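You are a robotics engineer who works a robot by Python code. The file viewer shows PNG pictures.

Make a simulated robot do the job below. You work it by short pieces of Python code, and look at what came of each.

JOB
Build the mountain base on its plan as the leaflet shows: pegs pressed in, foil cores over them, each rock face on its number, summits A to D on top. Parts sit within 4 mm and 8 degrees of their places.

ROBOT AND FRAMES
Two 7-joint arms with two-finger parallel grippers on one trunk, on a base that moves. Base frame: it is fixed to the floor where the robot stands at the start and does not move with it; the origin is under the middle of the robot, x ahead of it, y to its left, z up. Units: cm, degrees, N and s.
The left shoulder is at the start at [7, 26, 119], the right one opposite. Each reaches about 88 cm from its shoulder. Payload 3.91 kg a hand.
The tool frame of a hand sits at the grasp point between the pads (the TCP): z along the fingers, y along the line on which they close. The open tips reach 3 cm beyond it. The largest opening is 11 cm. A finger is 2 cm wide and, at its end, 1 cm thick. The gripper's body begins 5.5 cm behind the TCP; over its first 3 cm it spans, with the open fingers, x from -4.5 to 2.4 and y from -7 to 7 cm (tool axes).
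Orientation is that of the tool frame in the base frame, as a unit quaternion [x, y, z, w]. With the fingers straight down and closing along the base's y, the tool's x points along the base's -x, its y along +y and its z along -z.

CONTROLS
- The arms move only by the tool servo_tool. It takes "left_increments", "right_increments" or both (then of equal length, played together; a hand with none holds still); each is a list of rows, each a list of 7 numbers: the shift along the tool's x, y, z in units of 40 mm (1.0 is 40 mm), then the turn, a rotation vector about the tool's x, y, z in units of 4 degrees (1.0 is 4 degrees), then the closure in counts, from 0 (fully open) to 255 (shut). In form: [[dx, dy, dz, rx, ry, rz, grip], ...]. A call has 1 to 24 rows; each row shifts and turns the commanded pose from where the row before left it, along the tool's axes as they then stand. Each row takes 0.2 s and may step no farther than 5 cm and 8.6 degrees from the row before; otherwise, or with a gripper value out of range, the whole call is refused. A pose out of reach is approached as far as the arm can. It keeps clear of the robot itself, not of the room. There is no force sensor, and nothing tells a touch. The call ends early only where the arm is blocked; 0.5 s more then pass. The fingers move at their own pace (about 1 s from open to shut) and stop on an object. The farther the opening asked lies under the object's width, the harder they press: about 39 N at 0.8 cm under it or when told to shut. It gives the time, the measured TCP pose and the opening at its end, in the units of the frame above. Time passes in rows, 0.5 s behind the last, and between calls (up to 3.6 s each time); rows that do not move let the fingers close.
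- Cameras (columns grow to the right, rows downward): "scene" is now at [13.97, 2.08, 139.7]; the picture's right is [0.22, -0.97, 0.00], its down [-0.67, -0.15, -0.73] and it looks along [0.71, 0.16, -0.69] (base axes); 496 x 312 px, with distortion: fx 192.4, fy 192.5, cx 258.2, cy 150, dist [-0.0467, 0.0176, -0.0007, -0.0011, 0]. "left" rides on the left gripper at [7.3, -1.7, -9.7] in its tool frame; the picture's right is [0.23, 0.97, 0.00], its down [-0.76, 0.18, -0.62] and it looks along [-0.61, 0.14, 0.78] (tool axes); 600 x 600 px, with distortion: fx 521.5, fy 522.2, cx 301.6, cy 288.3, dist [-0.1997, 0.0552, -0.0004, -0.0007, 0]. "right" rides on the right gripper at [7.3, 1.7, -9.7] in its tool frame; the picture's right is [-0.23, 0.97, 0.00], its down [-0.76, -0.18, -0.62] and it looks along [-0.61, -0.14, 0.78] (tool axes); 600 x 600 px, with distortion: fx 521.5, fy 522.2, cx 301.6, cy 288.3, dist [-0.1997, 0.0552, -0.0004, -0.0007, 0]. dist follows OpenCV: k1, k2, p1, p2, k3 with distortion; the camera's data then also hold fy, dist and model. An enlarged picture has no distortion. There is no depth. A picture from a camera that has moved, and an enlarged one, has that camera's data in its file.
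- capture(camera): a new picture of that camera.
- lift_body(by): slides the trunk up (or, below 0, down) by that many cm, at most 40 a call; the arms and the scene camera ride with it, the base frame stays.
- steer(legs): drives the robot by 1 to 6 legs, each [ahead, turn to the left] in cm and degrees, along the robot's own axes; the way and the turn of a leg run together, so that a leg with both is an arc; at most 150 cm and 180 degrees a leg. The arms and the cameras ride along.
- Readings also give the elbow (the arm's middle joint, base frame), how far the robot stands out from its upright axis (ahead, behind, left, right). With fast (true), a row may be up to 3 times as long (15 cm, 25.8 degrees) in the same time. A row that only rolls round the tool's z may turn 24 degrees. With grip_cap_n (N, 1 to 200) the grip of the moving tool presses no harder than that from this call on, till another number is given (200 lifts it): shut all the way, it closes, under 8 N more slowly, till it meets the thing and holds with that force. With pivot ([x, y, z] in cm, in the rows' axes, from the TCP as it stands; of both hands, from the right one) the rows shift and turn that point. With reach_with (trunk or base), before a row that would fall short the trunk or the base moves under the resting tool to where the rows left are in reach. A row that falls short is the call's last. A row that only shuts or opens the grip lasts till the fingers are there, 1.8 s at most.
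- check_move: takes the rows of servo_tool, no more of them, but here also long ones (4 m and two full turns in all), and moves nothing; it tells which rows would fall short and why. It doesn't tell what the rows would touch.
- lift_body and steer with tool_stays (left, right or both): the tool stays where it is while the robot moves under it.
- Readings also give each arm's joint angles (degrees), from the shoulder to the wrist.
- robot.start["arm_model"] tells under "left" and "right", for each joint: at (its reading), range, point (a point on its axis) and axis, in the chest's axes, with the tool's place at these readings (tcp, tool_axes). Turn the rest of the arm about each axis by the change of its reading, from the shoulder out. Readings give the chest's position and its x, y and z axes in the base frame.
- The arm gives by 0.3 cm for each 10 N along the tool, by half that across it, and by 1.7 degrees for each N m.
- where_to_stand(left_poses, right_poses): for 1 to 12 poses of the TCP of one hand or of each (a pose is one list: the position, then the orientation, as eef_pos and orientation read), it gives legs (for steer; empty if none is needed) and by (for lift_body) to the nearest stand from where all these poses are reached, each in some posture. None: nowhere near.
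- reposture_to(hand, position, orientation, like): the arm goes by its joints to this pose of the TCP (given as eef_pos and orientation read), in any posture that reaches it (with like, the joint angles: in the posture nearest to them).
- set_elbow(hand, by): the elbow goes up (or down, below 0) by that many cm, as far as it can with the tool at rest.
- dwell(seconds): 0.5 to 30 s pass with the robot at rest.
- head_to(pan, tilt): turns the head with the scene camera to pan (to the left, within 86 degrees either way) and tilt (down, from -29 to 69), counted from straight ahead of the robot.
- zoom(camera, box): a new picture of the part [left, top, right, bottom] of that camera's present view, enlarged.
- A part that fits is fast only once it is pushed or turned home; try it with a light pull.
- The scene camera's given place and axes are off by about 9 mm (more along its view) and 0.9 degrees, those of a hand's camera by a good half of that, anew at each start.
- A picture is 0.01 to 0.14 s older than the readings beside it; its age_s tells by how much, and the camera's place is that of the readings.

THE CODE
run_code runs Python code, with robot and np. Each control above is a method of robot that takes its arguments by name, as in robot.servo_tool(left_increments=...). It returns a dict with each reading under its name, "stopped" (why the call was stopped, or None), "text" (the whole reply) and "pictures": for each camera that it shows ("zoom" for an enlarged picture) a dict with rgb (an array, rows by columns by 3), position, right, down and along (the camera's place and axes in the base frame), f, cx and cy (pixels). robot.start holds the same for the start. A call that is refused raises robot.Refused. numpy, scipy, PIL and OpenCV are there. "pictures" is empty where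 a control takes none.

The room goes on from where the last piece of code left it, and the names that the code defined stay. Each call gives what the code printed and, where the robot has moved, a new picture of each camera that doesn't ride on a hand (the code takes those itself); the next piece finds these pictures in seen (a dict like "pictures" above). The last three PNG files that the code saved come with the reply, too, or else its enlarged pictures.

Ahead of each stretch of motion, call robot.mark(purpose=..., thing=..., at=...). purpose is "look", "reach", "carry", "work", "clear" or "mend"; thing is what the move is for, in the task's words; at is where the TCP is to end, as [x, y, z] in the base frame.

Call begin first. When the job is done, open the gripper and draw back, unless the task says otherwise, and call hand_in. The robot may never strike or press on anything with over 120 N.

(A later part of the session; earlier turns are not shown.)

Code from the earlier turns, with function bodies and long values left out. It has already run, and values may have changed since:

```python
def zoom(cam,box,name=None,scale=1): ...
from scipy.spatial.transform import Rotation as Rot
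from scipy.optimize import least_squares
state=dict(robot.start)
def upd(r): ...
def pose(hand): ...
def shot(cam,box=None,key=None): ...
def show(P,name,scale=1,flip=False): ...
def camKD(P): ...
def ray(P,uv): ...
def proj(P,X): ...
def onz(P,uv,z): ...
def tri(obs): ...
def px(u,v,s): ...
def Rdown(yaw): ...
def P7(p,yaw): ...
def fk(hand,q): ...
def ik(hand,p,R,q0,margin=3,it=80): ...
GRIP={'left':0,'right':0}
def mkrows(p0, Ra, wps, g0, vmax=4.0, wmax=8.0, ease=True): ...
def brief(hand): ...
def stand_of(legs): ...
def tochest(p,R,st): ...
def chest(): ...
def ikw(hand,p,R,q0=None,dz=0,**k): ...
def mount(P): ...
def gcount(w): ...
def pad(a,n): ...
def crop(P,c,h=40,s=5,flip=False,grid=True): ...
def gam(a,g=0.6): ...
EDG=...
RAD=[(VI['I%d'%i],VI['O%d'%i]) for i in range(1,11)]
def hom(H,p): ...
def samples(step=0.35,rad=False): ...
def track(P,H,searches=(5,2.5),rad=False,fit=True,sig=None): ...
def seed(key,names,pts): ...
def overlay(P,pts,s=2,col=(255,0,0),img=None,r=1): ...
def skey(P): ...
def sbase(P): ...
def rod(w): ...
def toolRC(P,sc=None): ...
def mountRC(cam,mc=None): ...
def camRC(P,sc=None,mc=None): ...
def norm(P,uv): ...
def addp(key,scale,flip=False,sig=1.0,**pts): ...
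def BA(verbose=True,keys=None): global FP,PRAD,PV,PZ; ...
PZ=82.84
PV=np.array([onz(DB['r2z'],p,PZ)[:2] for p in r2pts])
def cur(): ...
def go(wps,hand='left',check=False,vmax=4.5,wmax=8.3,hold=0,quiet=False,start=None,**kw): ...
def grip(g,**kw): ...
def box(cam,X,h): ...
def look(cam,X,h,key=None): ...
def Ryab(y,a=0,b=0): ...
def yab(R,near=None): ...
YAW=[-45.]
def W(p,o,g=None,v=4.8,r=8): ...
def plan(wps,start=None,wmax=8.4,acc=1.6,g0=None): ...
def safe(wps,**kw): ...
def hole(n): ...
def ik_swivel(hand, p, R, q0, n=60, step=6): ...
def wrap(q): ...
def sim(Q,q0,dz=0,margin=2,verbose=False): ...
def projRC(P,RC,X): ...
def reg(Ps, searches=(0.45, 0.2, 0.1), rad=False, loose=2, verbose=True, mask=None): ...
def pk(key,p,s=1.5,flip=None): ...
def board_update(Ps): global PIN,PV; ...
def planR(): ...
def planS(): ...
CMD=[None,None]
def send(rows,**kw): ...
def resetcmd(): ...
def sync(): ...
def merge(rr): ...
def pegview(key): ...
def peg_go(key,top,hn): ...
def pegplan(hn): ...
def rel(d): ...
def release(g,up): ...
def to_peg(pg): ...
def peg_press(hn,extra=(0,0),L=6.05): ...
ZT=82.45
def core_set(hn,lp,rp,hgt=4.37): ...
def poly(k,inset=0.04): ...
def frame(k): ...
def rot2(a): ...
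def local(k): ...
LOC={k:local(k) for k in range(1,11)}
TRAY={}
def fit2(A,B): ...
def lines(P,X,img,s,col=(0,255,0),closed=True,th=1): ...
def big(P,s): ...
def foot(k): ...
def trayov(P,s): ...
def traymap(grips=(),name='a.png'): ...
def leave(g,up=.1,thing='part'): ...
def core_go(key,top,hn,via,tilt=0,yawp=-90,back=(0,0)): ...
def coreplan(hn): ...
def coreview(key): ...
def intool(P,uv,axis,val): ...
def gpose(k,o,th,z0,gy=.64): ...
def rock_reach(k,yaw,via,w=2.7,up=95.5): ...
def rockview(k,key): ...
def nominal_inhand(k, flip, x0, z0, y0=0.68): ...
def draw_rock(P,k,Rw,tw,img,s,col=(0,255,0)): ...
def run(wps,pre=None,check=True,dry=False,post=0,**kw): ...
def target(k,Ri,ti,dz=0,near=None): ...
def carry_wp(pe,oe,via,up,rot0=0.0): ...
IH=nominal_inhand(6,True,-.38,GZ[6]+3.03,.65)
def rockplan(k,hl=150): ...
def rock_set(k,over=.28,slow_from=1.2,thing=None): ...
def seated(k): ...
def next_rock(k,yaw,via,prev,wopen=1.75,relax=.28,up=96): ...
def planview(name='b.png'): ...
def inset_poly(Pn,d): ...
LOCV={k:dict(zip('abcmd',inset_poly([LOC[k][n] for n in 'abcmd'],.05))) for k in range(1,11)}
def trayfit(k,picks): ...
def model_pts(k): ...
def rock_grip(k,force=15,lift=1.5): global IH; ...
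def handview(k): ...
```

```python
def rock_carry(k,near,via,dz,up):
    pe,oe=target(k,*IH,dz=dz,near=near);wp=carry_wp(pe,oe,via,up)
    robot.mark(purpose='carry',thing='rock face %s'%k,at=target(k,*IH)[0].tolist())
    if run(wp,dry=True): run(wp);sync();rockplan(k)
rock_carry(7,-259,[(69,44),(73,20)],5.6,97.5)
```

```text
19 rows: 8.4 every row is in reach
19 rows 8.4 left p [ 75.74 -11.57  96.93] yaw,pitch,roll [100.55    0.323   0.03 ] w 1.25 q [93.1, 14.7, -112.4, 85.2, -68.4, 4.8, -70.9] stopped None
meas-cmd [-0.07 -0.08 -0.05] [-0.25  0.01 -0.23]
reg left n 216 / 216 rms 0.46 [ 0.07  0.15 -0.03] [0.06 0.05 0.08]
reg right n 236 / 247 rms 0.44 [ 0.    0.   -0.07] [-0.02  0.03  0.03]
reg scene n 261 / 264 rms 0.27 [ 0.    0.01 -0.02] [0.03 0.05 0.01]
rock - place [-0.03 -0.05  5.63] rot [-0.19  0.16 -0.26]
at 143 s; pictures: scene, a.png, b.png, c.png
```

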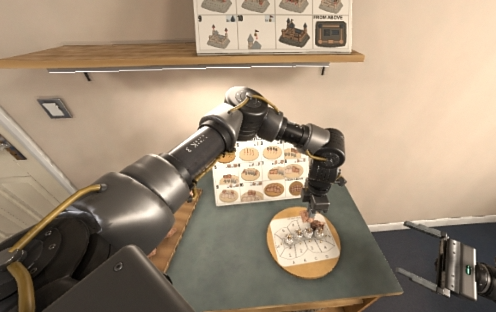

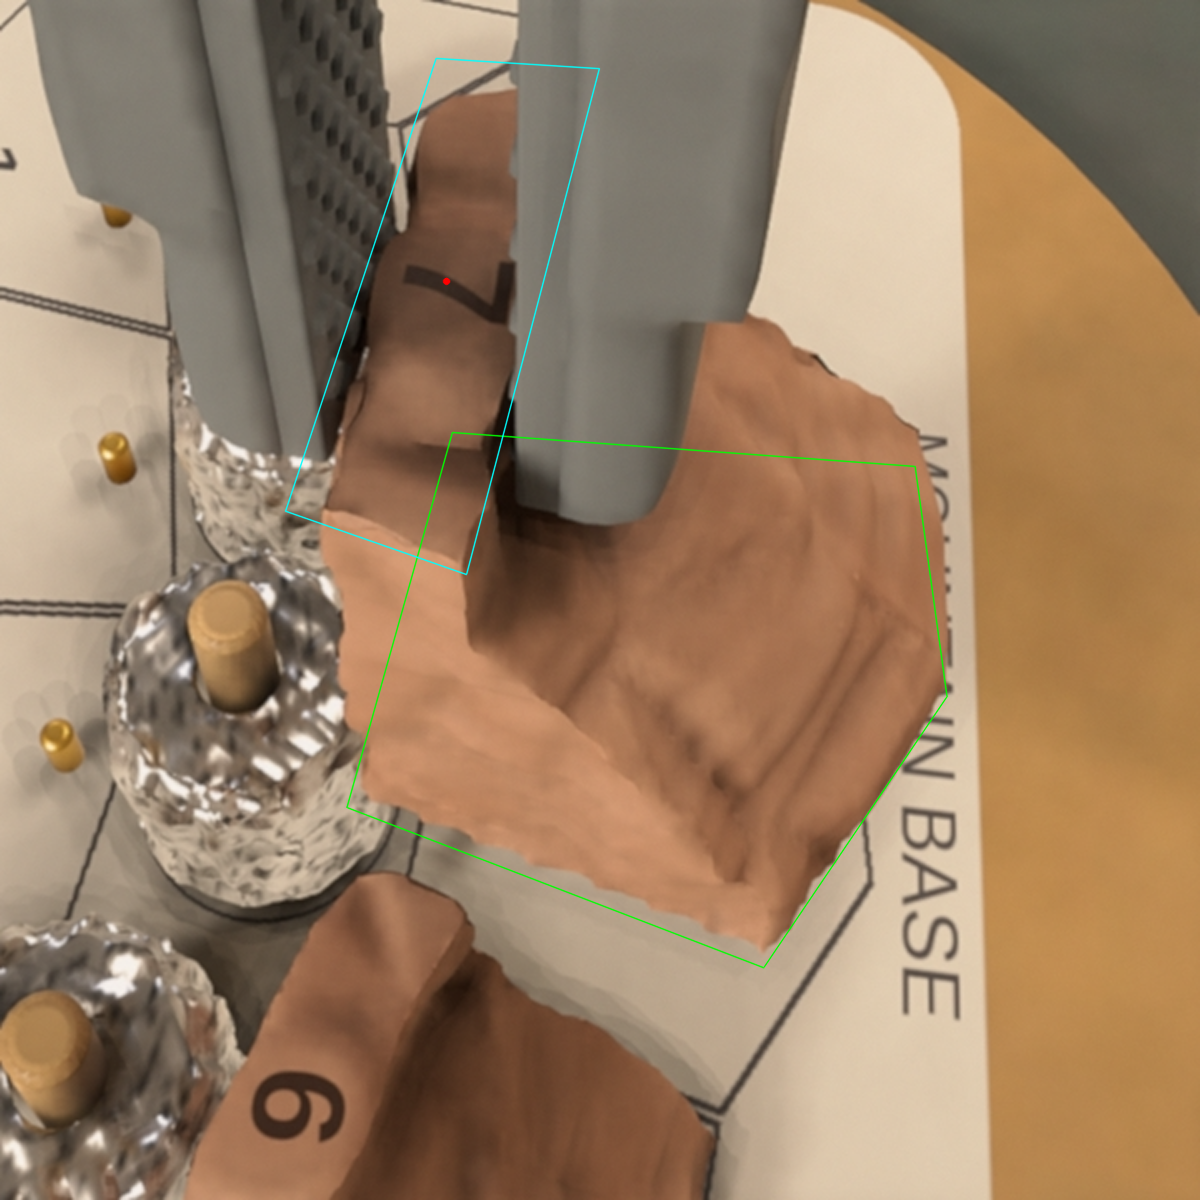

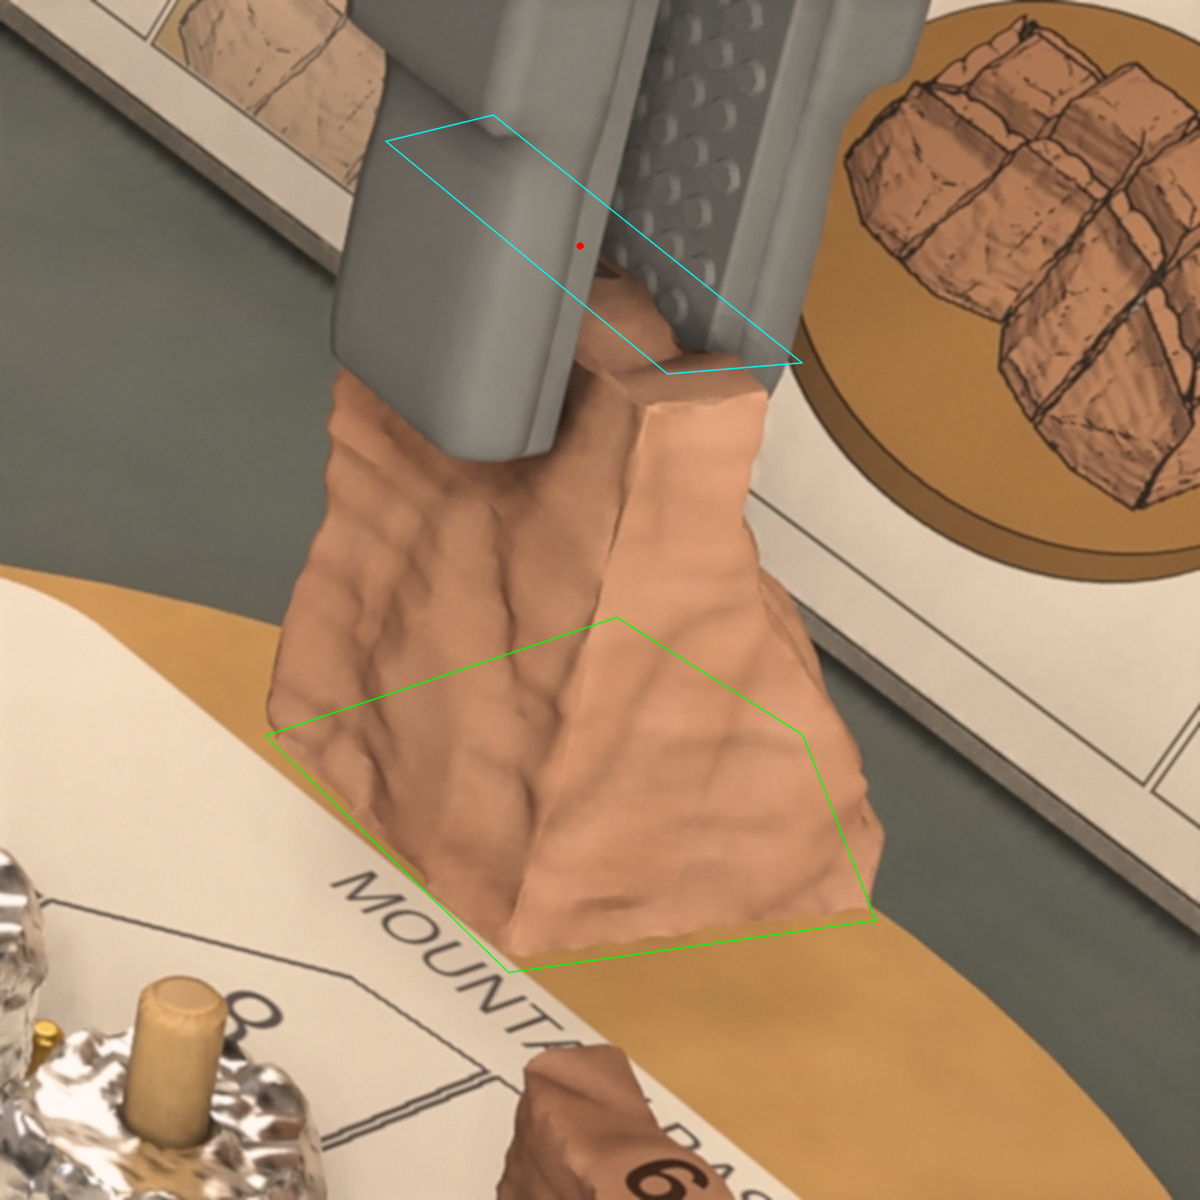

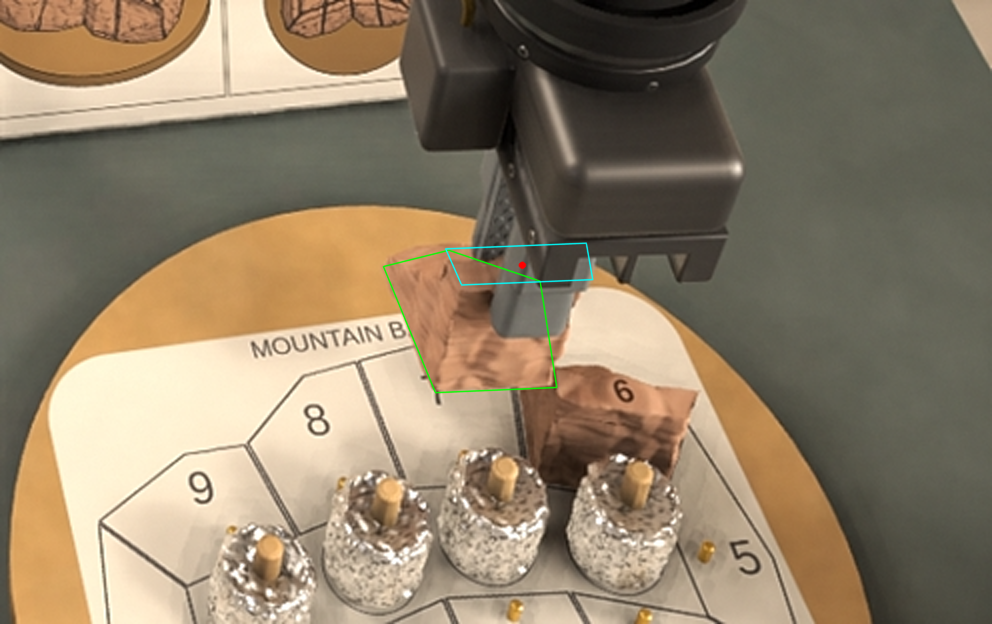

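```python
def refine(k,picks,V=None,sx=.15,syaw=.6,stilt=.6,sy=.04,draw=True):
    # picks: (edge 'ad' or corner 'a', (picture,uv))
    global IH
    p,R=cur();V=V or {n:np.r_[q,0] for n,q in LOCV[k].items()};Ri,ti=IH;c=Ri.inv().apply(np.array([0,0,2.4])-ti)
    rays=[ray(*q) for _,q in picks]
    def pose_(x):
        D=Rot.from_rotvec(x[:3],degrees=True);return Ri*D,ti+Ri.apply(c-D.apply(c)+x[3:])
    def f(x):
        R1,t1=pose_(x);Rw,tw=R*R1,p+R.apply(t1);out=[]
        for (nm,_),(C,d) in zip(picks,rays):
            A=Rw.apply(V[nm[0]])+tw
            if len(nm)==1:
                u=np.cross(d,[0,0,1.]);u/=np.linalg.norm(u);out+=[(A-C)@u,(A-C)@np.cross(d,u)]
            else:
                B=Rw.apply(V[nm[1]])+tw;nr=np.cross(d,B-A);out.append((A-C)@nr/np.linalg.norm(nr))
        return np.r_[np.array(out)/.07,x/[stilt,.7,syaw,sx,sy,.08]]
    s=least_squares(f,np.zeros(6));IH=pose_(s.x);print('refine rot',s.x[:3].round(2),'shift',s.x[3:].round(2),'res',(s.fun[:-6]*.07).round(2))
refine(7,[('a',pk('pl',(365,798),2)),('d',pk('pl',(765,950),2)),('dm',pk('pl',(880,790),2)),('m',pk('pl',(945,690),2)),('a',pk('pr',(512,957),2)),('d',pk('pr',(868,908),2)),('b',pk('pr',(274,735),2)),('ab',pk('pr',(410,868),2)),('b',pk('ps',(436,392),2)),('c',pk('ps',(385,265),2))])
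rock_set(7)
```

```text
refine rot [ 0.14 -0.23  0.17] shift [-0.05  0.    0.06] res [-0.14  0.01  0.05  0.07  0.02  0.04 -0.02 -0.    0.06  0.08 -0.   -0.09 -0.03 -0.   -0.06 -0.01 -0.1   0.02]
corr [ 0.02 -0.03 -5.69] [0.38 0.02 0.09]
6 rows 8.4 left p [ 75.81 -11.64  91.34] yaw,pitch,roll [101.034  -0.088   0.073] w 1.25 q [87.2, 12.9, -114.8, 79.5, -64.5, 1.8, -73.7] stopped None
reg left n 187 / 192 rms 0.37 [0.09 0.08 0.01] [-0.02  0.    0.03]
rock - place [ 0.02 -0.03 -0.04] rot [-0.02 -0.03  0.43] lag [ 0.05 -0.05  0.3 ]
reg right n 230 / 246 rms 0.46 [ 0.03 -0.   -0.07] [-0.01  0.02  0.01]
at 144 s; pictures: scene, a.png, b.png
```

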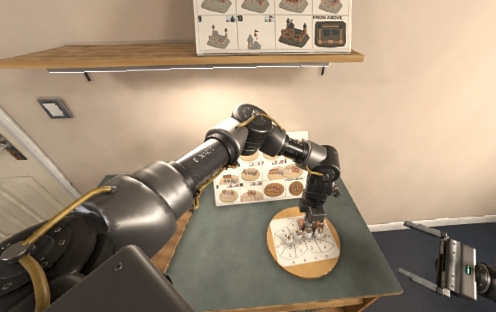

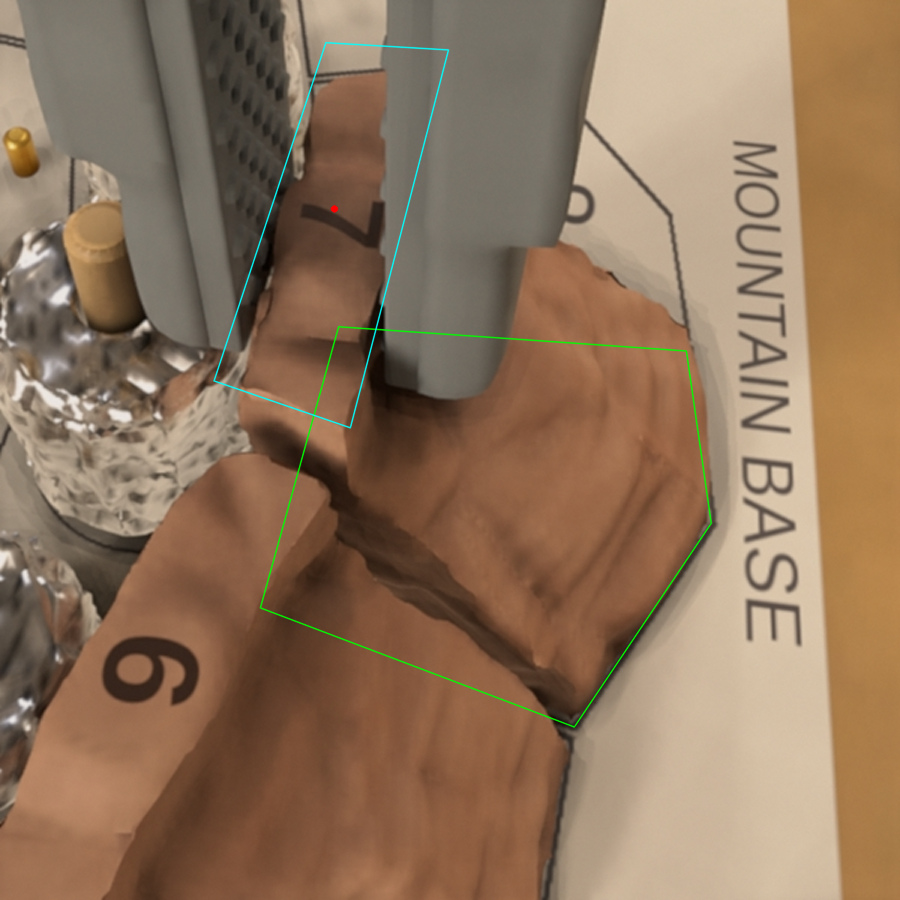

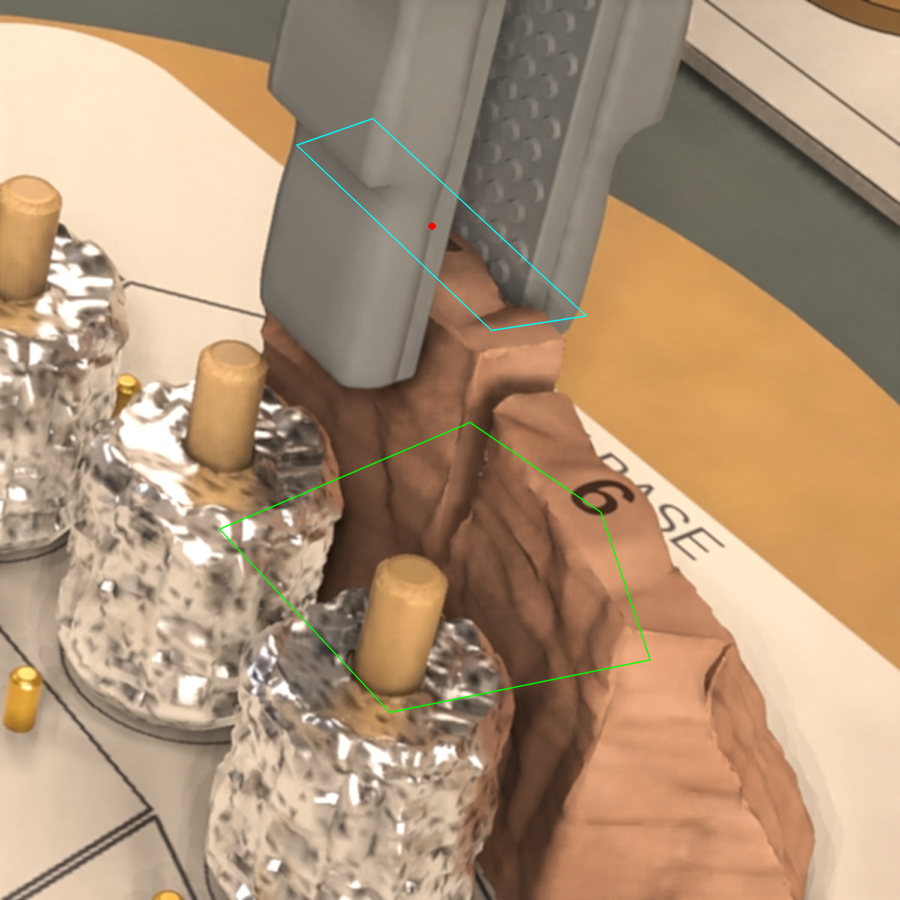

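```python
def lean(yaw,tau,az):
    w=tau*np.array([-np.sin(np.radians(az)),np.cos(np.radians(az))]);return np.r_[yaw,rot2(-yaw)@w]
trayfit(8,[('b',pk('s0b',(370,557),2)),('a',pk('s0b',(476,497),2)),('b',pk('l0z',(235,232),1.6,False)),('c',pk('l0z',(290,290),1.6,False)),('a',pk('r17_0',(212,447),1)),('d',pk('r17_0',(328,416),1))])
y8=TRAY[8][1];g=gpose(8,*TRAY[8],ZT);p=CMD[0];y0=YAW[0];print(g,state['chest position'])
def wp8():
    p=CMD[0]
    return [W(rel([0,0,1.8]),yab(CMD[1]),v=1.5,r=.5),W([p[0],p[1],95.5],y0,r=2),W([73,20,96],y0+(y8-y0)*.5,g=gcount(2.7),r=18),W([63,38,95.5],lean(y0+(y8-y0)*.82,4,35),r=10),W(g+[0,0,3.6],lean(y8,4,59),r=1.5),W(g,y8,v=2)]
run(wp8(),dry=True)
_,Q=plan(wp8(),tuple(CMD),wmax=12);qs,e=sim(Q,state['left_joint angles']);print(qs[-12:].round(0),e)
out=[W(g+[0,0,2],y8,r=1),W(g+[0,0,6.3],lean(y8,9,59),r=1.5),W([64,40,97],lean(-42,6,35),r=10),W([73,20,97.5],-50,r=18),W([74.3,-7.5,98.3],-59)]
_,Q=plan(out,(g,Ryab(y8)));q2,e=sim(Q,qs[-1]);print(q2.round(0),e)
```

```text
8 [49.675 40.562] -35.2 [0.07 0.06 0.07 0.11 0.21 0.12]
[50.044 41.085 90.23 ] [20.12, 2.09, 130.95]
23 rows: 11.5 every row is in reach
[[  88.   64. -108.  124.  -74.  -11.   30.]
 [  88.   69. -108.  127.  -74.  -12.   38.]
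 [  87.   75. -109.  128.  -74.  -12.   46.]
 [  87.   81. -109.  130.  -74.  -12.   53.]
 [  87.   87. -109.  131.  -73.  -12.   60.]
 [  86.   94. -110.  131.  -72.  -12.   65.]
 [  85.  100. -111.  133.  -70.  -13.   72.]
 [  84.  106. -113.  135.  -68.  -15.   79.]
 [  83.  111. -116.  138.  -64.  -18.   87.]
 [  82.  117. -121.  141.  -60.  -22.   93.]
 [  84.  118. -129.  140.  -55.  -28.   93.]
 [  87.  116. -136.  138.  -52.  -33.   92.]] 0.016014669196540203
[[  87.  116. -136.  138.  -51.  -33.  100.]
 [  86.  116. -136.  138.  -51.  -33.  109.]
 [  86.  116. -136.  138.  -51.  -33.  117.]
 [  85.  116. -136.  138.  -50.  -33.  126.]
 [  85.  116. -135.  139.  -50.  -33.  134.]
 [  84.  116. -135.  139.  -50.  -33.  143.]
 [  84.  115. -135.  139.  -50.  -33.  151.]
 [  83.  115. -134.  139.  -49.  -33.  159.]
 [  83.  115. -134.  139.  -49.  -33.  168.]
 [  -1.  104.  -85.  138.   -4.  -35.  170.]
 [ -64.  112.  -50.  139.   33.  -35.  170.]
 [ -64.  109.  -52.  140.   39.  -36.  170.]
 [ -64.  106.  -54.  142.   45.  -39.  170.]
 [ -64.  102.  -55.  142.   51.  -40.  170.]
 [ -64.   97.  -55.  142.   55.  -41.  170.]
 [ -64.   92.  -54.  142.   59.  -44.  170.]
 [  24.   85. -145.  142.   70.  -47.  170.]
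 [  21.   80. -145.  142.   82.  -50.  170.]
 [  23.   79. -145.  142.   82.  -54.  170.]
 [  26.   79. -145.  142.   82.  -58.  170.]
 [  29.   79. -145.  142.   82.  -64.  170.]
 [  32.   78. -145.  142.   82.  -71.  170.]
 [  38.   78. -145.  142.   82.  -81.  170.]
 [ -50.   25.   15.  142.   82. -113.  122.]
 [ -50.   25.   15.  142.   82. -113.  131.]
 [ -50.   26.   15.  142.   82. -113.  139.]
 [ -50.   26.   16.  142.   82. -113.  147.]
 [ -50.   26.   16.  142.   82. -113.  156.]
 [ -50.   26.   16.  142.   82. -113.  164.]
 [ -50.   24.   17.  142.   82. -113.  170.]
 [ -49.   19.   22.  142.   82. -113.  170.]
 [ -47.   13.   26.  142.   82. -113.  170.]
 [ -44.    8.   31.  142.   82. -113.  170.]
 [ -42.    3.   36.  142.   82. -113.  170.]
 [ -39.   -1.   41.  142.   82. -113.  170.]
 [  42.    4.  145.  142.  -37. -113.  170.]
 [  42.    4.  145.  142.  -29. -113.  170.]
 [  41.    4.  145.  142.  -20. -113.  170.]
 [  41.    3.  145.  142.  -12. -113.  170.]
 [  43.    1.  145.  142.   -3. -107.  170.]
 [  47.   -1.  145.  142.    6.  -98.  170.]
 [  54.   -1.  145.  142.   14.  -85.  170.]
 [ 102.   57.  127.  141.   51.  -28.   78.]
 [ 107.   49.  116.  140.   53.  -12.   82.]
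 [ 107.   41.  118.  136.   52.   -9.   92.]
 [ 107.   33.  120.  132.   50.   -7.  101.]
 [ 108.   25.  123.  130.   49.   -6.  109.]
 [ 108.   17.  126.  130.   47.   -7.  116.]
 [ 108.    9.  130.  129.   46.   -8.  123.]
 [ 109.    2.  133.  128.   45.   -7.  130.]
 [ 109.   -6.  136.  126.   44.   -6.  138.]
 [ 110.  -12.  139.  124.   43.   -5.  146.]
 [ 111.  -18.  142.  120.   42.   -2.  153.]
 [ 112.  -21.  145.  116.   42.    2.  158.]
 [ 111.  -21.  145.  108.   47.    7.  162.]
 [ 110.  -21.  145.   98.   52.   13.  169.]
 [ 109.  -21.  145.   93.   54.   15.  170.]] 17.25769296717111
at 144 s; pictures: scene
```

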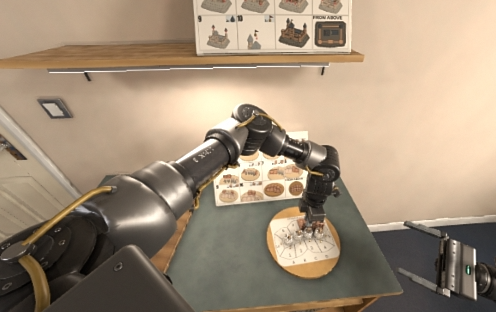

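```python
ys=YAW[0];YAW[0]=y8;_,Q=plan(out,(g,Ryab(y8)));YAW[0]=ys
q2,e=sim(Q,qs[-1]);print(q2.round(0),e)
if e<.1:
    leave(gcount(1.75),.28,'rock face 7')
    robot.mark(purpose='reach',thing='rock face 8',at=g.tolist())
    run(wp8());sync();rockview(8,'g8');planview()
```

```text
[[  83.  118. -128.  141.  -56.  -29.   95.]
 [  78.  122. -113.  141.  -62.  -13.   95.]
 [  78.  115. -108.  137.  -65.   -9.   98.]
 [  78.  108. -103.  133.  -68.   -7.  100.]
 [  79.  101. -101.  130.  -72.   -7.  103.]
 [  80.   93.  -99.  130.  -74.   -7.  109.]
 [  81.   85.  -98.  129.  -76.   -8.  115.]
 [  81.   77.  -97.  128.  -78.   -9.  120.]
 [  82.   69.  -97.  127.  -80.   -9.  125.]
 [  83.   62.  -96.  124.  -81.   -9.  129.]
 [  84.   54.  -96.  121.  -82.   -9.  132.]
 [  85.   47.  -97.  117.  -82.   -8.  134.]
 [  86.   40.  -97.  112.  -82.   -7.  135.]
 [  86.   33.  -97.  106.  -82.   -6.  134.]
 [  87.   26.  -97.   99.  -82.   -4.  132.]
 [  87.   23.  -97.   95.  -82.   -4.  131.]] 0.016980576121506337
23 rows 11.5 left p [50.15 41.16 90.24] yaw,pitch,roll [-35.166  -0.109   0.035] w 2.66 q [92.0, 118.7, -137.5, 138.1, -56.2, -32.9, 92.0] stopped None
meas-cmd [ 0.04 -0.01  0.08] [-0.1  -0.1   0.01]
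reg right n 210 / 221 rms 0.47 [-0.   -0.01 -0.02] [-0.03  0.02  0.02]
at 150 s; pictures: scene, a.png, b.png
```

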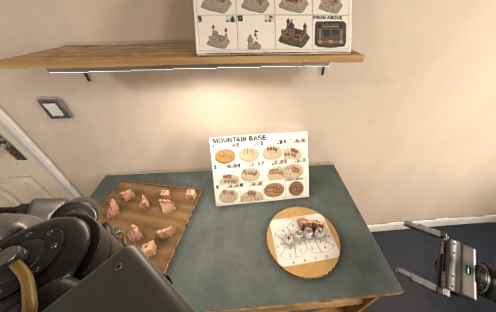

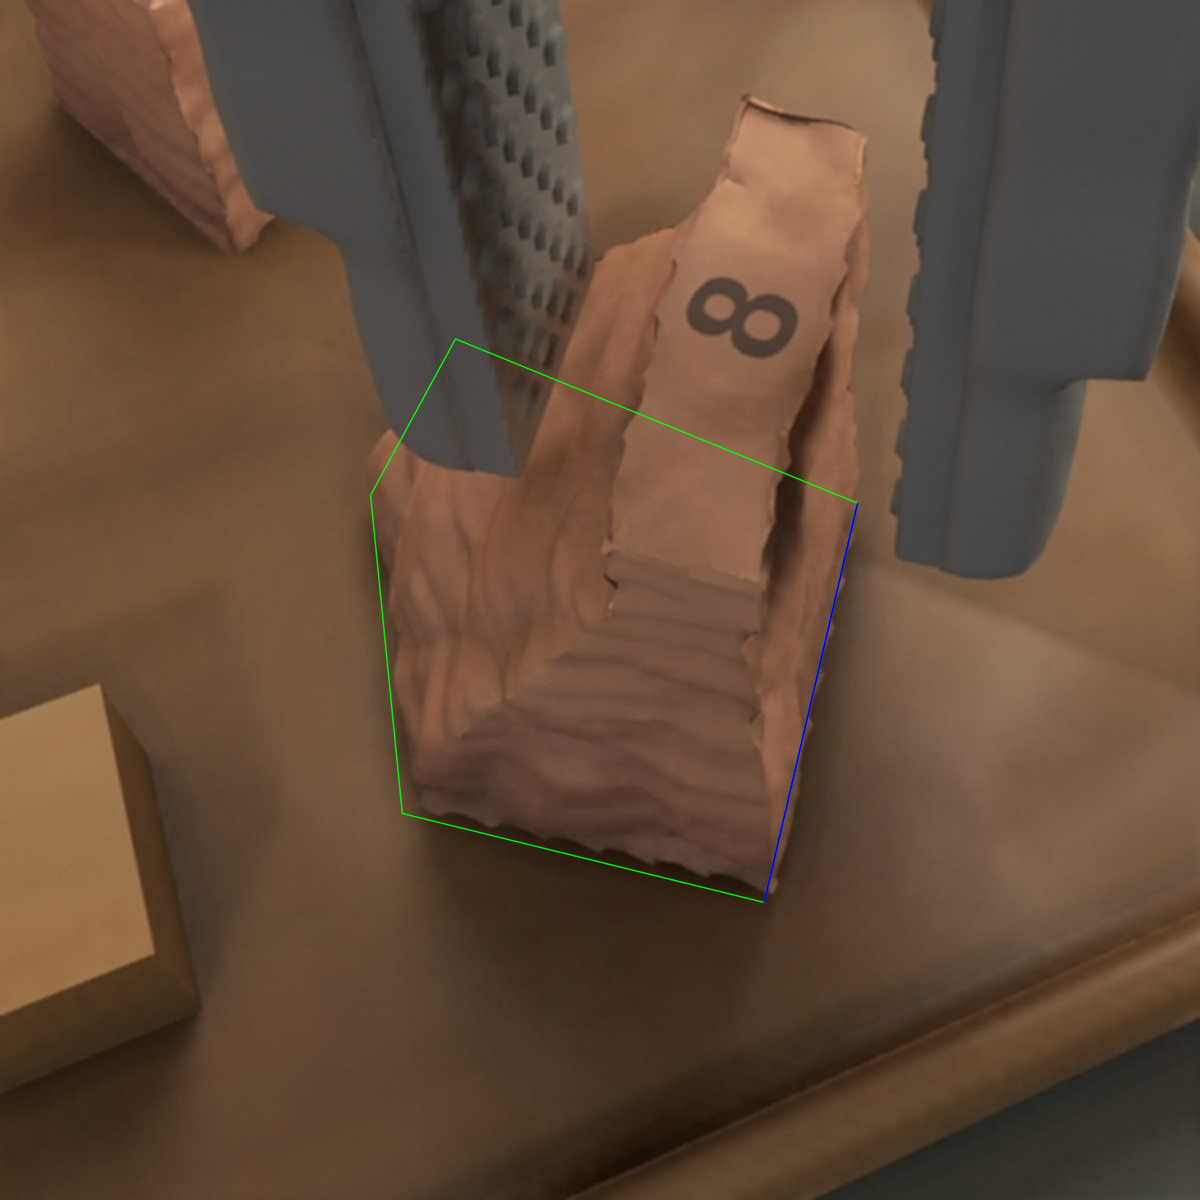

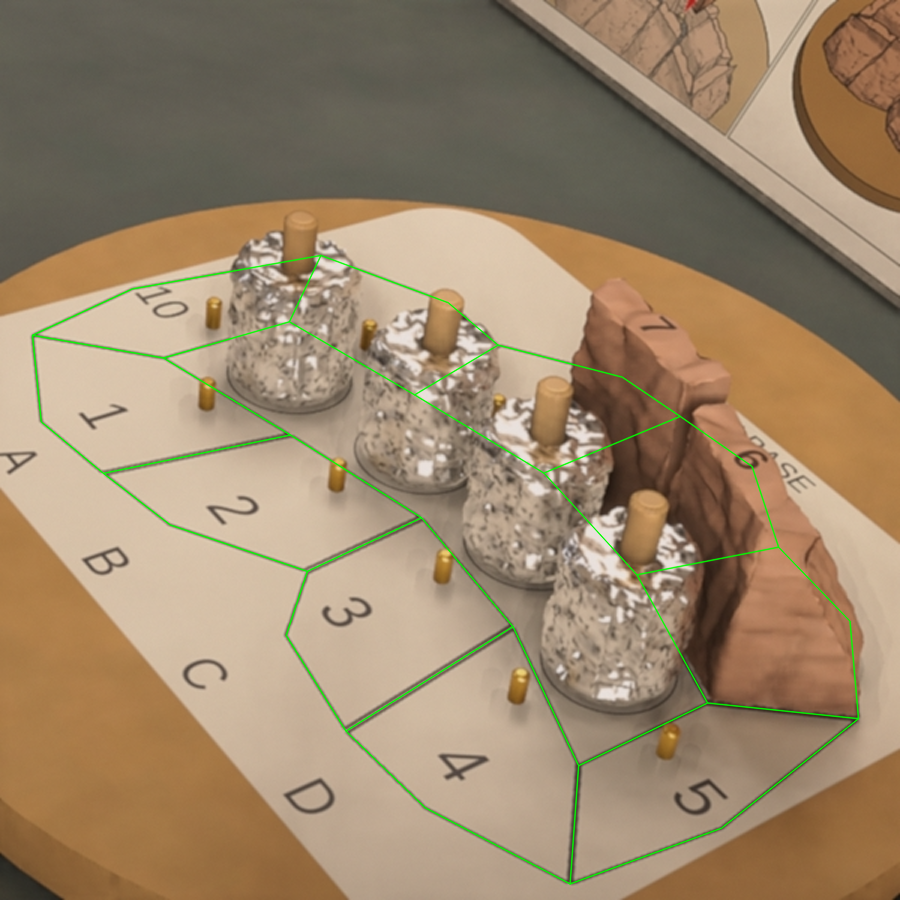

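```python
def rock_grip(k,force=15):
    global IH
    p,R=cur();o,th=TRAY[k];g=gpose(k,o,th,ZT,.65);y=yab(R)[0];dy=(th-y+90)%180-90;flip=abs((th-y+180)%360-180)>90
    d=g-p;dl=rot2(-th)@d[:2];print('offset local',dl.round(2),'dz',round(d[2],2),'yaw',round(dy,1))
    rows=[]
    if abs(dl[1])>.12 or abs(dy)>2.5 or abs(d[2])>.15 or abs(dl[0])>.3:
        robot.mark(purpose='reach',thing='rock face %d'%k,at=g.tolist())
        rows=[[float(x) for x in CMD[1].inv().apply(d)/4]+[0,0,float(-dy/4),GRIP['left']]];p=g;YAW[0]+=dy
    send(rows+[[0,0,0,0,0,0,255]],grip_cap_n=force);brief('left')
    x0=(rot2(-th)@(p[:2]-o))[0];IH=nominal_inhand(k,flip,x0,p[2]-ZT,.65)
    assert 1.1<state['left_gripper_width']<1.5
trayfit(8,[('b',pk('g8',(775,895),2)),('c',pk('g8',(412,808),2)),('a',pk('g8',(860,495),2))])
rock_grip(8)
pe,oe=target(8,*IH,dz=6.3,near=-59);g=CMD[0];y8=YAW[0]
robot.mark(purpose='carry',thing='rock face 8',at=target(8,*IH)[0].tolist())
out=[W(g+[0,0,1.7],y8,r=1),W(g+[0,0,6.3],lean(y8,11,59),r=1.5),W([64,40,97],lean(-42,6,35),r=10),W([73,20,97.5],-50,r=18),W(pe+[-.3,5,.6],oe,r=4),W(pe,oe)]
if run(out,dry=True): run(out);sync();rockplan(8)
```

```text
8 [49.694 40.462] -34.5 [0.06 0.06 0.06]
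offset local [ 0.02 -0.08] dz -0.08 yaw 0.7
left p [50.11 41.13 90.29] yaw,pitch,roll [-35.166   0.179   0.184] w 1.3 q [91.7, 118.3, -137.3, 138.3, -56.4, -33.0, 92.6] stopped None
16 rows: 8.4 every row is in reach
16 rows 8.4 left p [74.13 -7.55 97.96] yaw,pitch,roll [-59.177  -0.057  -0.1  ] w 1.29 q [95.0, 20.7, -112.3, 96.9, -69.0, 2.3, 134.3] stopped None
meas-cmd [-0.1   0.02  0.08] [-0.11  0.1   0.16]
reg left n 310 / 313 rms 0.38 [ 0.03 -0.08  0.01] [-0.04 -0.04  0.05]
reg right n 226 / 239 rms 0.48 [0.04 0.09 0.05] [-0.03 -0.01 -0.  ]
reg scene n 249 / 255 rms 0.25 [ 0.01  0.   -0.02] [0.01 0.02 0.01]
rock - place [-0.14 -0.04  6.43] rot [-0.08  0.02  0.17]
at 156 s; pictures: scene, a.png, b.png, c.png
```

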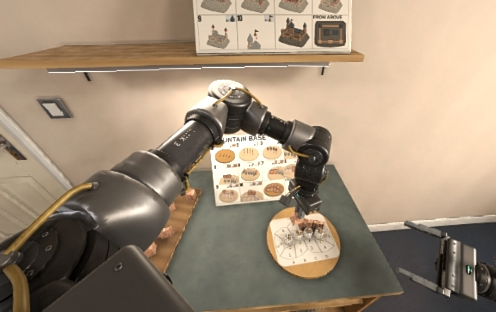

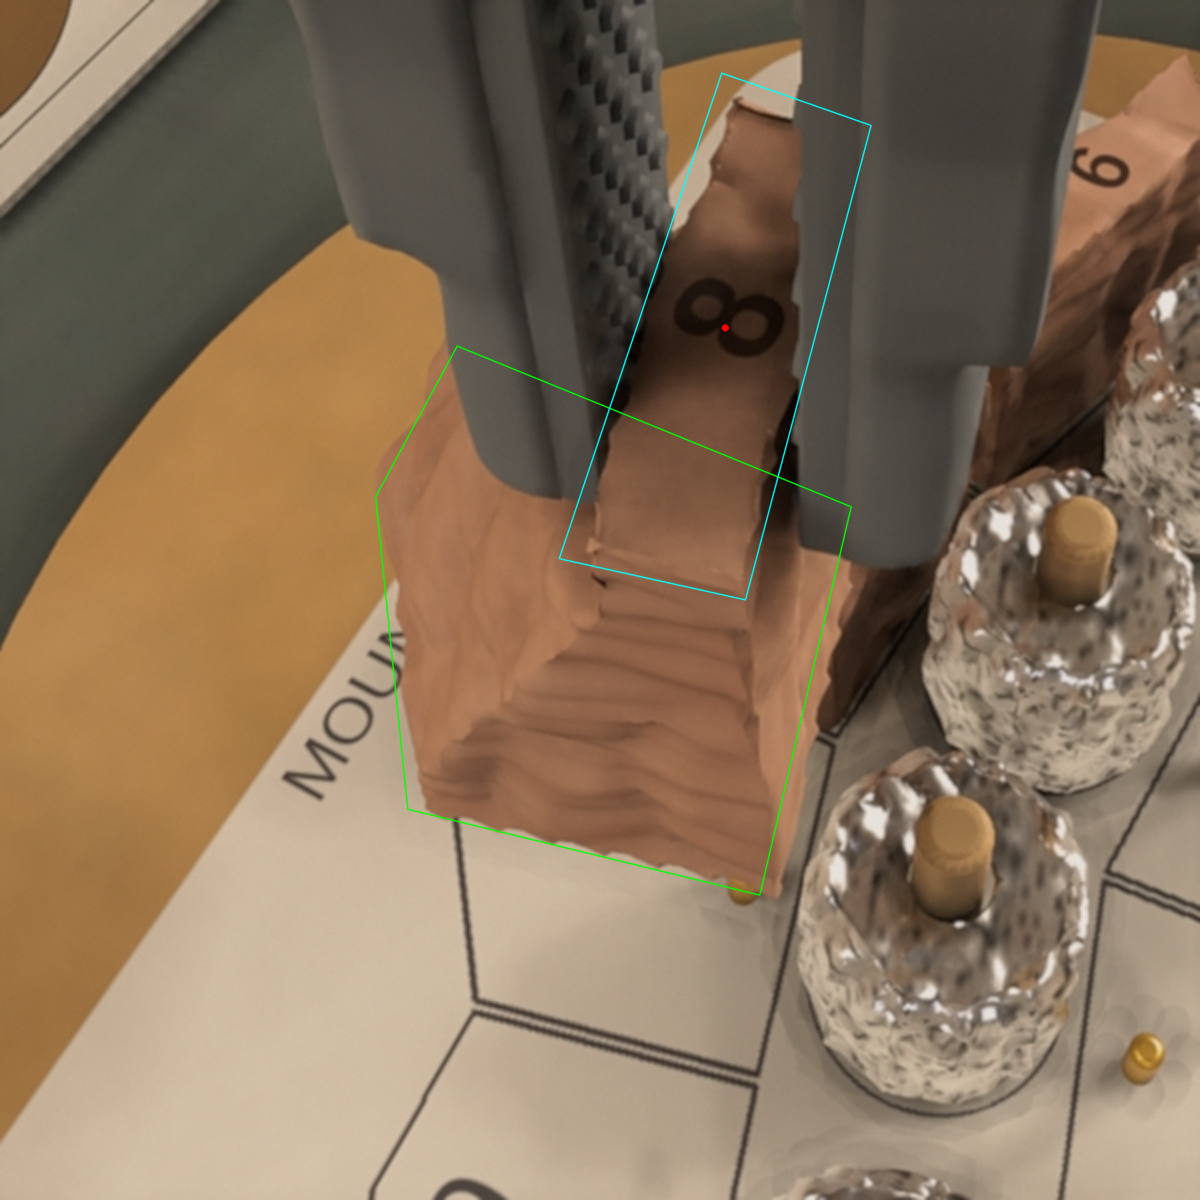

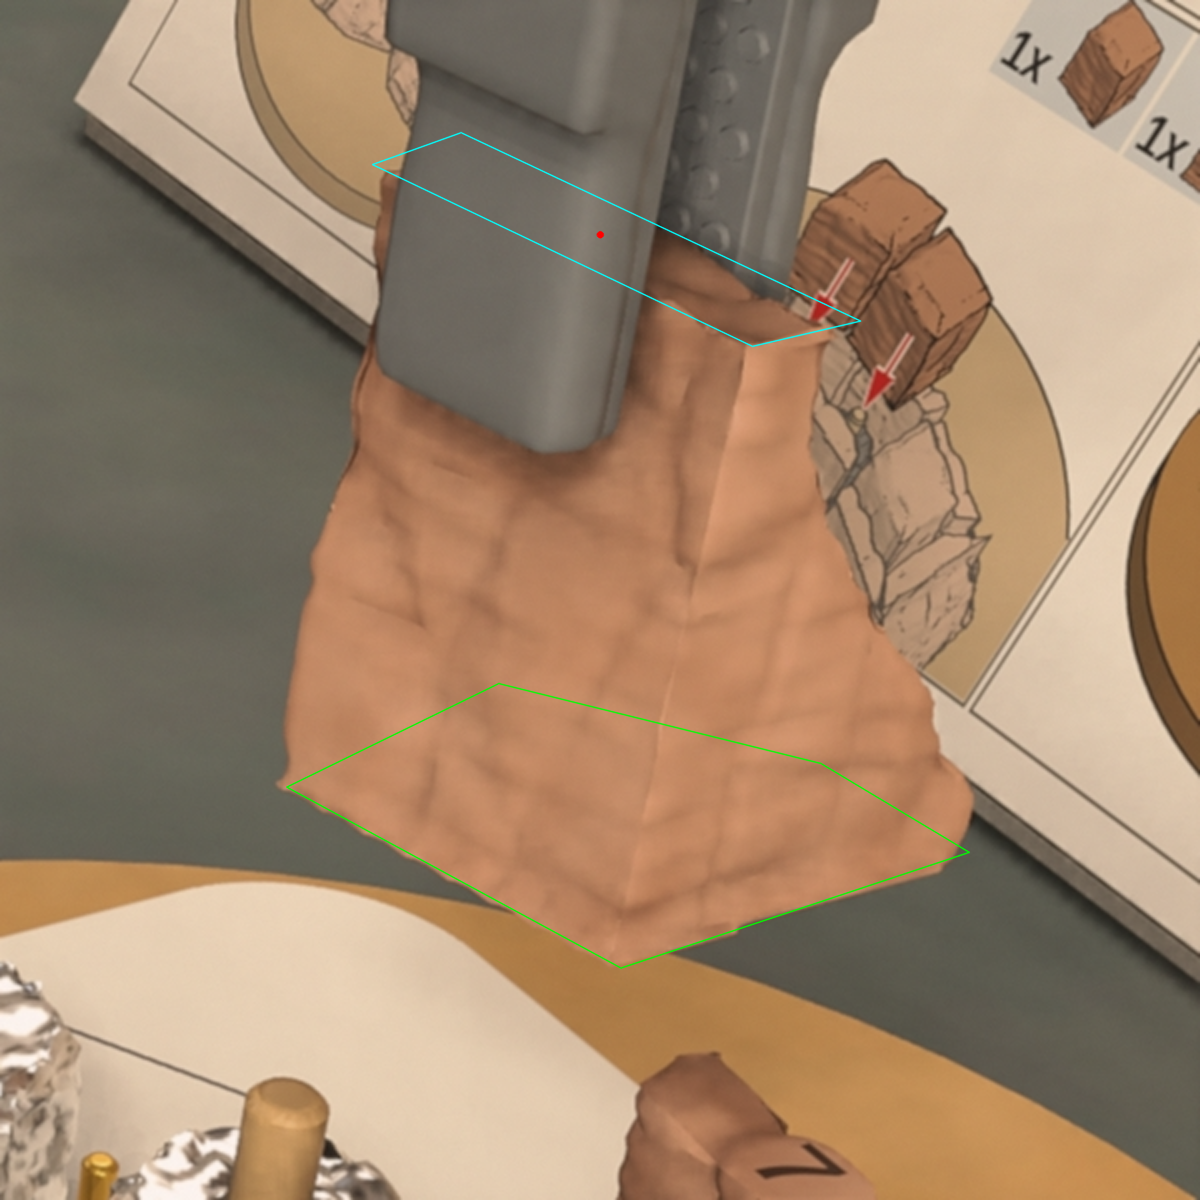

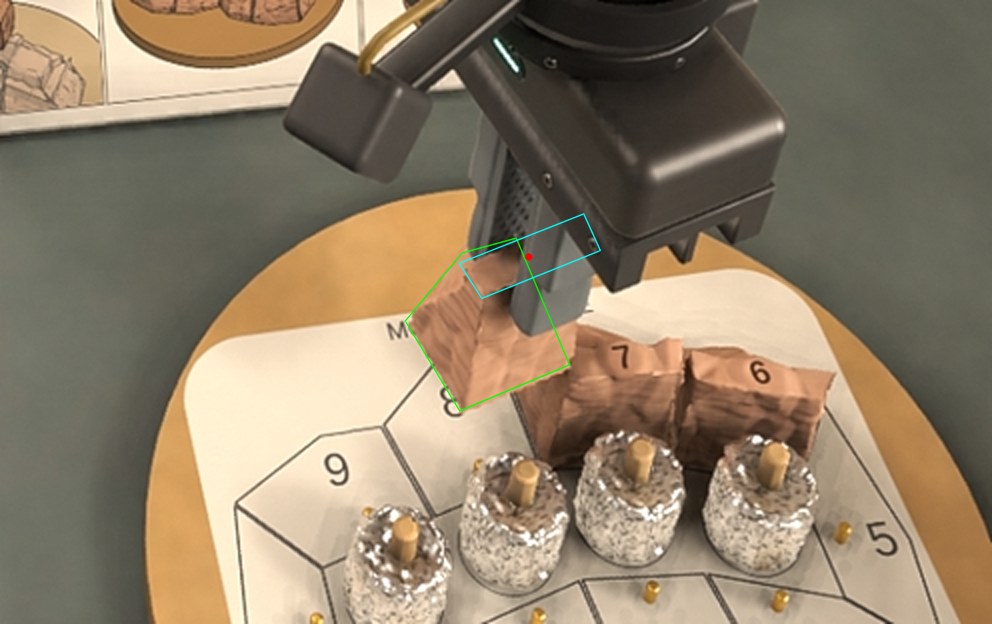

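```python
refine(8,[('b',pk('pl',(778,896),2)),('c',pk('pl',(422,811),2)),('ab',pk('pl',(850,590),2)),('b',pk('pr',(280,785),2)),('a',pk('pr',(619,966),2)),('ad',pk('pr',(938,869),2)),('b',pk('ps',(463,412),2)),('c',pk('ps',(408,322),2)),('a',pk('ps',(568,369),2))],stilt=1.2)
rock_set(8)
```

```text
refine rot [-1.1   0.21 -0.09] shift [ 0.03 -0.02  0.03] res [-0.05 -0.01 -0.01 -0.01  0.06 -0.    0.01 -0.04  0.04 -0.   -0.04  0.03 -0.02  0.06  0.09 -0.09]
corr [ 0.09  0.05 -6.46] [ 0.46 -1.06 -0.08]
7 rows 8.4 left p [74.37 -7.61 91.5 ] yaw,pitch,roll [-59.236  -0.201   1.038] w 1.3 q [88.4, 18.7, -115.6, 91.3, -64.5, -3.0, 130.9] stopped None
reg left n 280 / 292 rms 0.49 [ 0.   -0.12 -0.08] [-0.1   0.04  0.03]
rock - place [ 0.06 -0.02 -0.06] rot [-0.08 -0.03 -0.13] lag [-0.07 -0.04  0.31]
reg right n 235 / 251 rms 0.48 [ 0.05 -0.03  0.03] [-0.02  0.03  0.02]
at 158 s; pictures: scene, a.png, b.png
```

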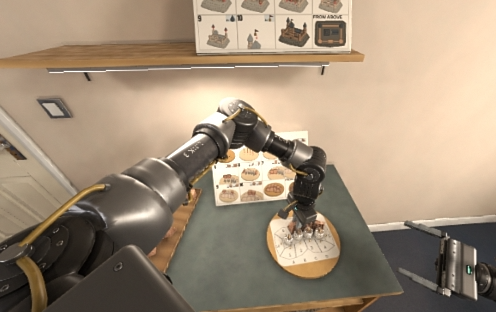

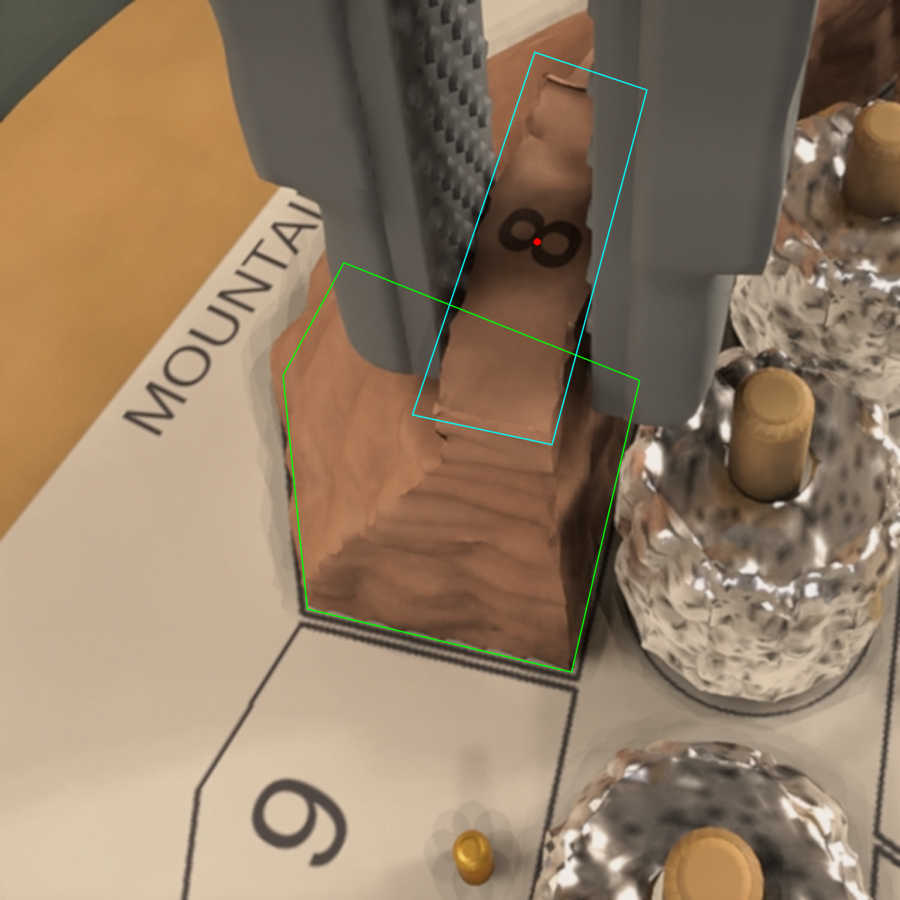

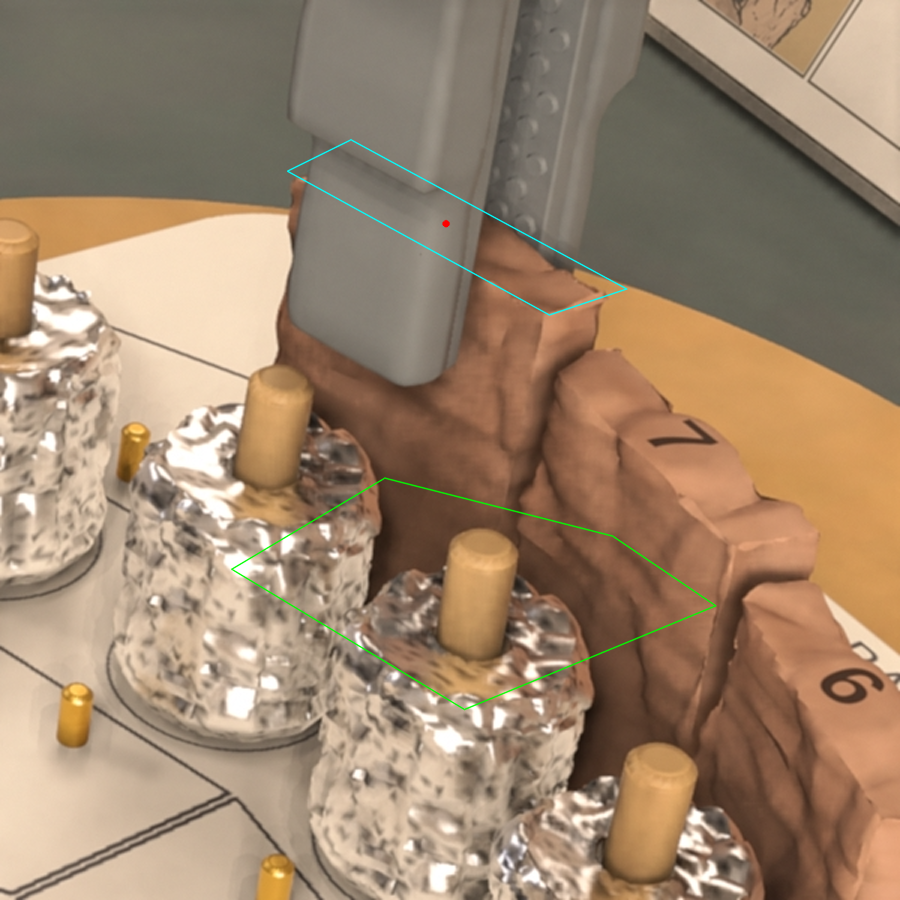

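```python
trayfit(9,[('b',pk('s17a',(566,289),2.5)),('a',pk('s17a',(711,236),2.5)),('d',pk('l16z',(432,176))),('m',pk('l16z',(640,185))),('b',pk('s3a',(898,298),2.5)),('a',pk('s3a',(1033,254),2.5))])
next_rock(9,TRAY[9][1],[(74,20,96),(76,46,96)],'rock face 8')
```

```text
9 [79.618 66.458] -49.2 [0.1  0.11 0.09 0.17 0.15 0.1 ]
20 rows: 8.4 every row is in reach
20 rows 8.4 left p [80.25 66.42 89.27] yaw,pitch,roll [-49.286  -0.104   0.048] w 2.69 q [64.3, 78.6, -119.0, 36.2, -46.7, 37.1, 42.5] stopped None
meas-cmd [-0.14 -0.07 -0.  ] [-0.14 -0.08 -0.05]
reg right n 213 / 224 rms 0.46 [ 0.02 -0.06  0.01] [-0.04  0.03  0.02]
at 164 s; pictures: scene, a.png, b.png
```

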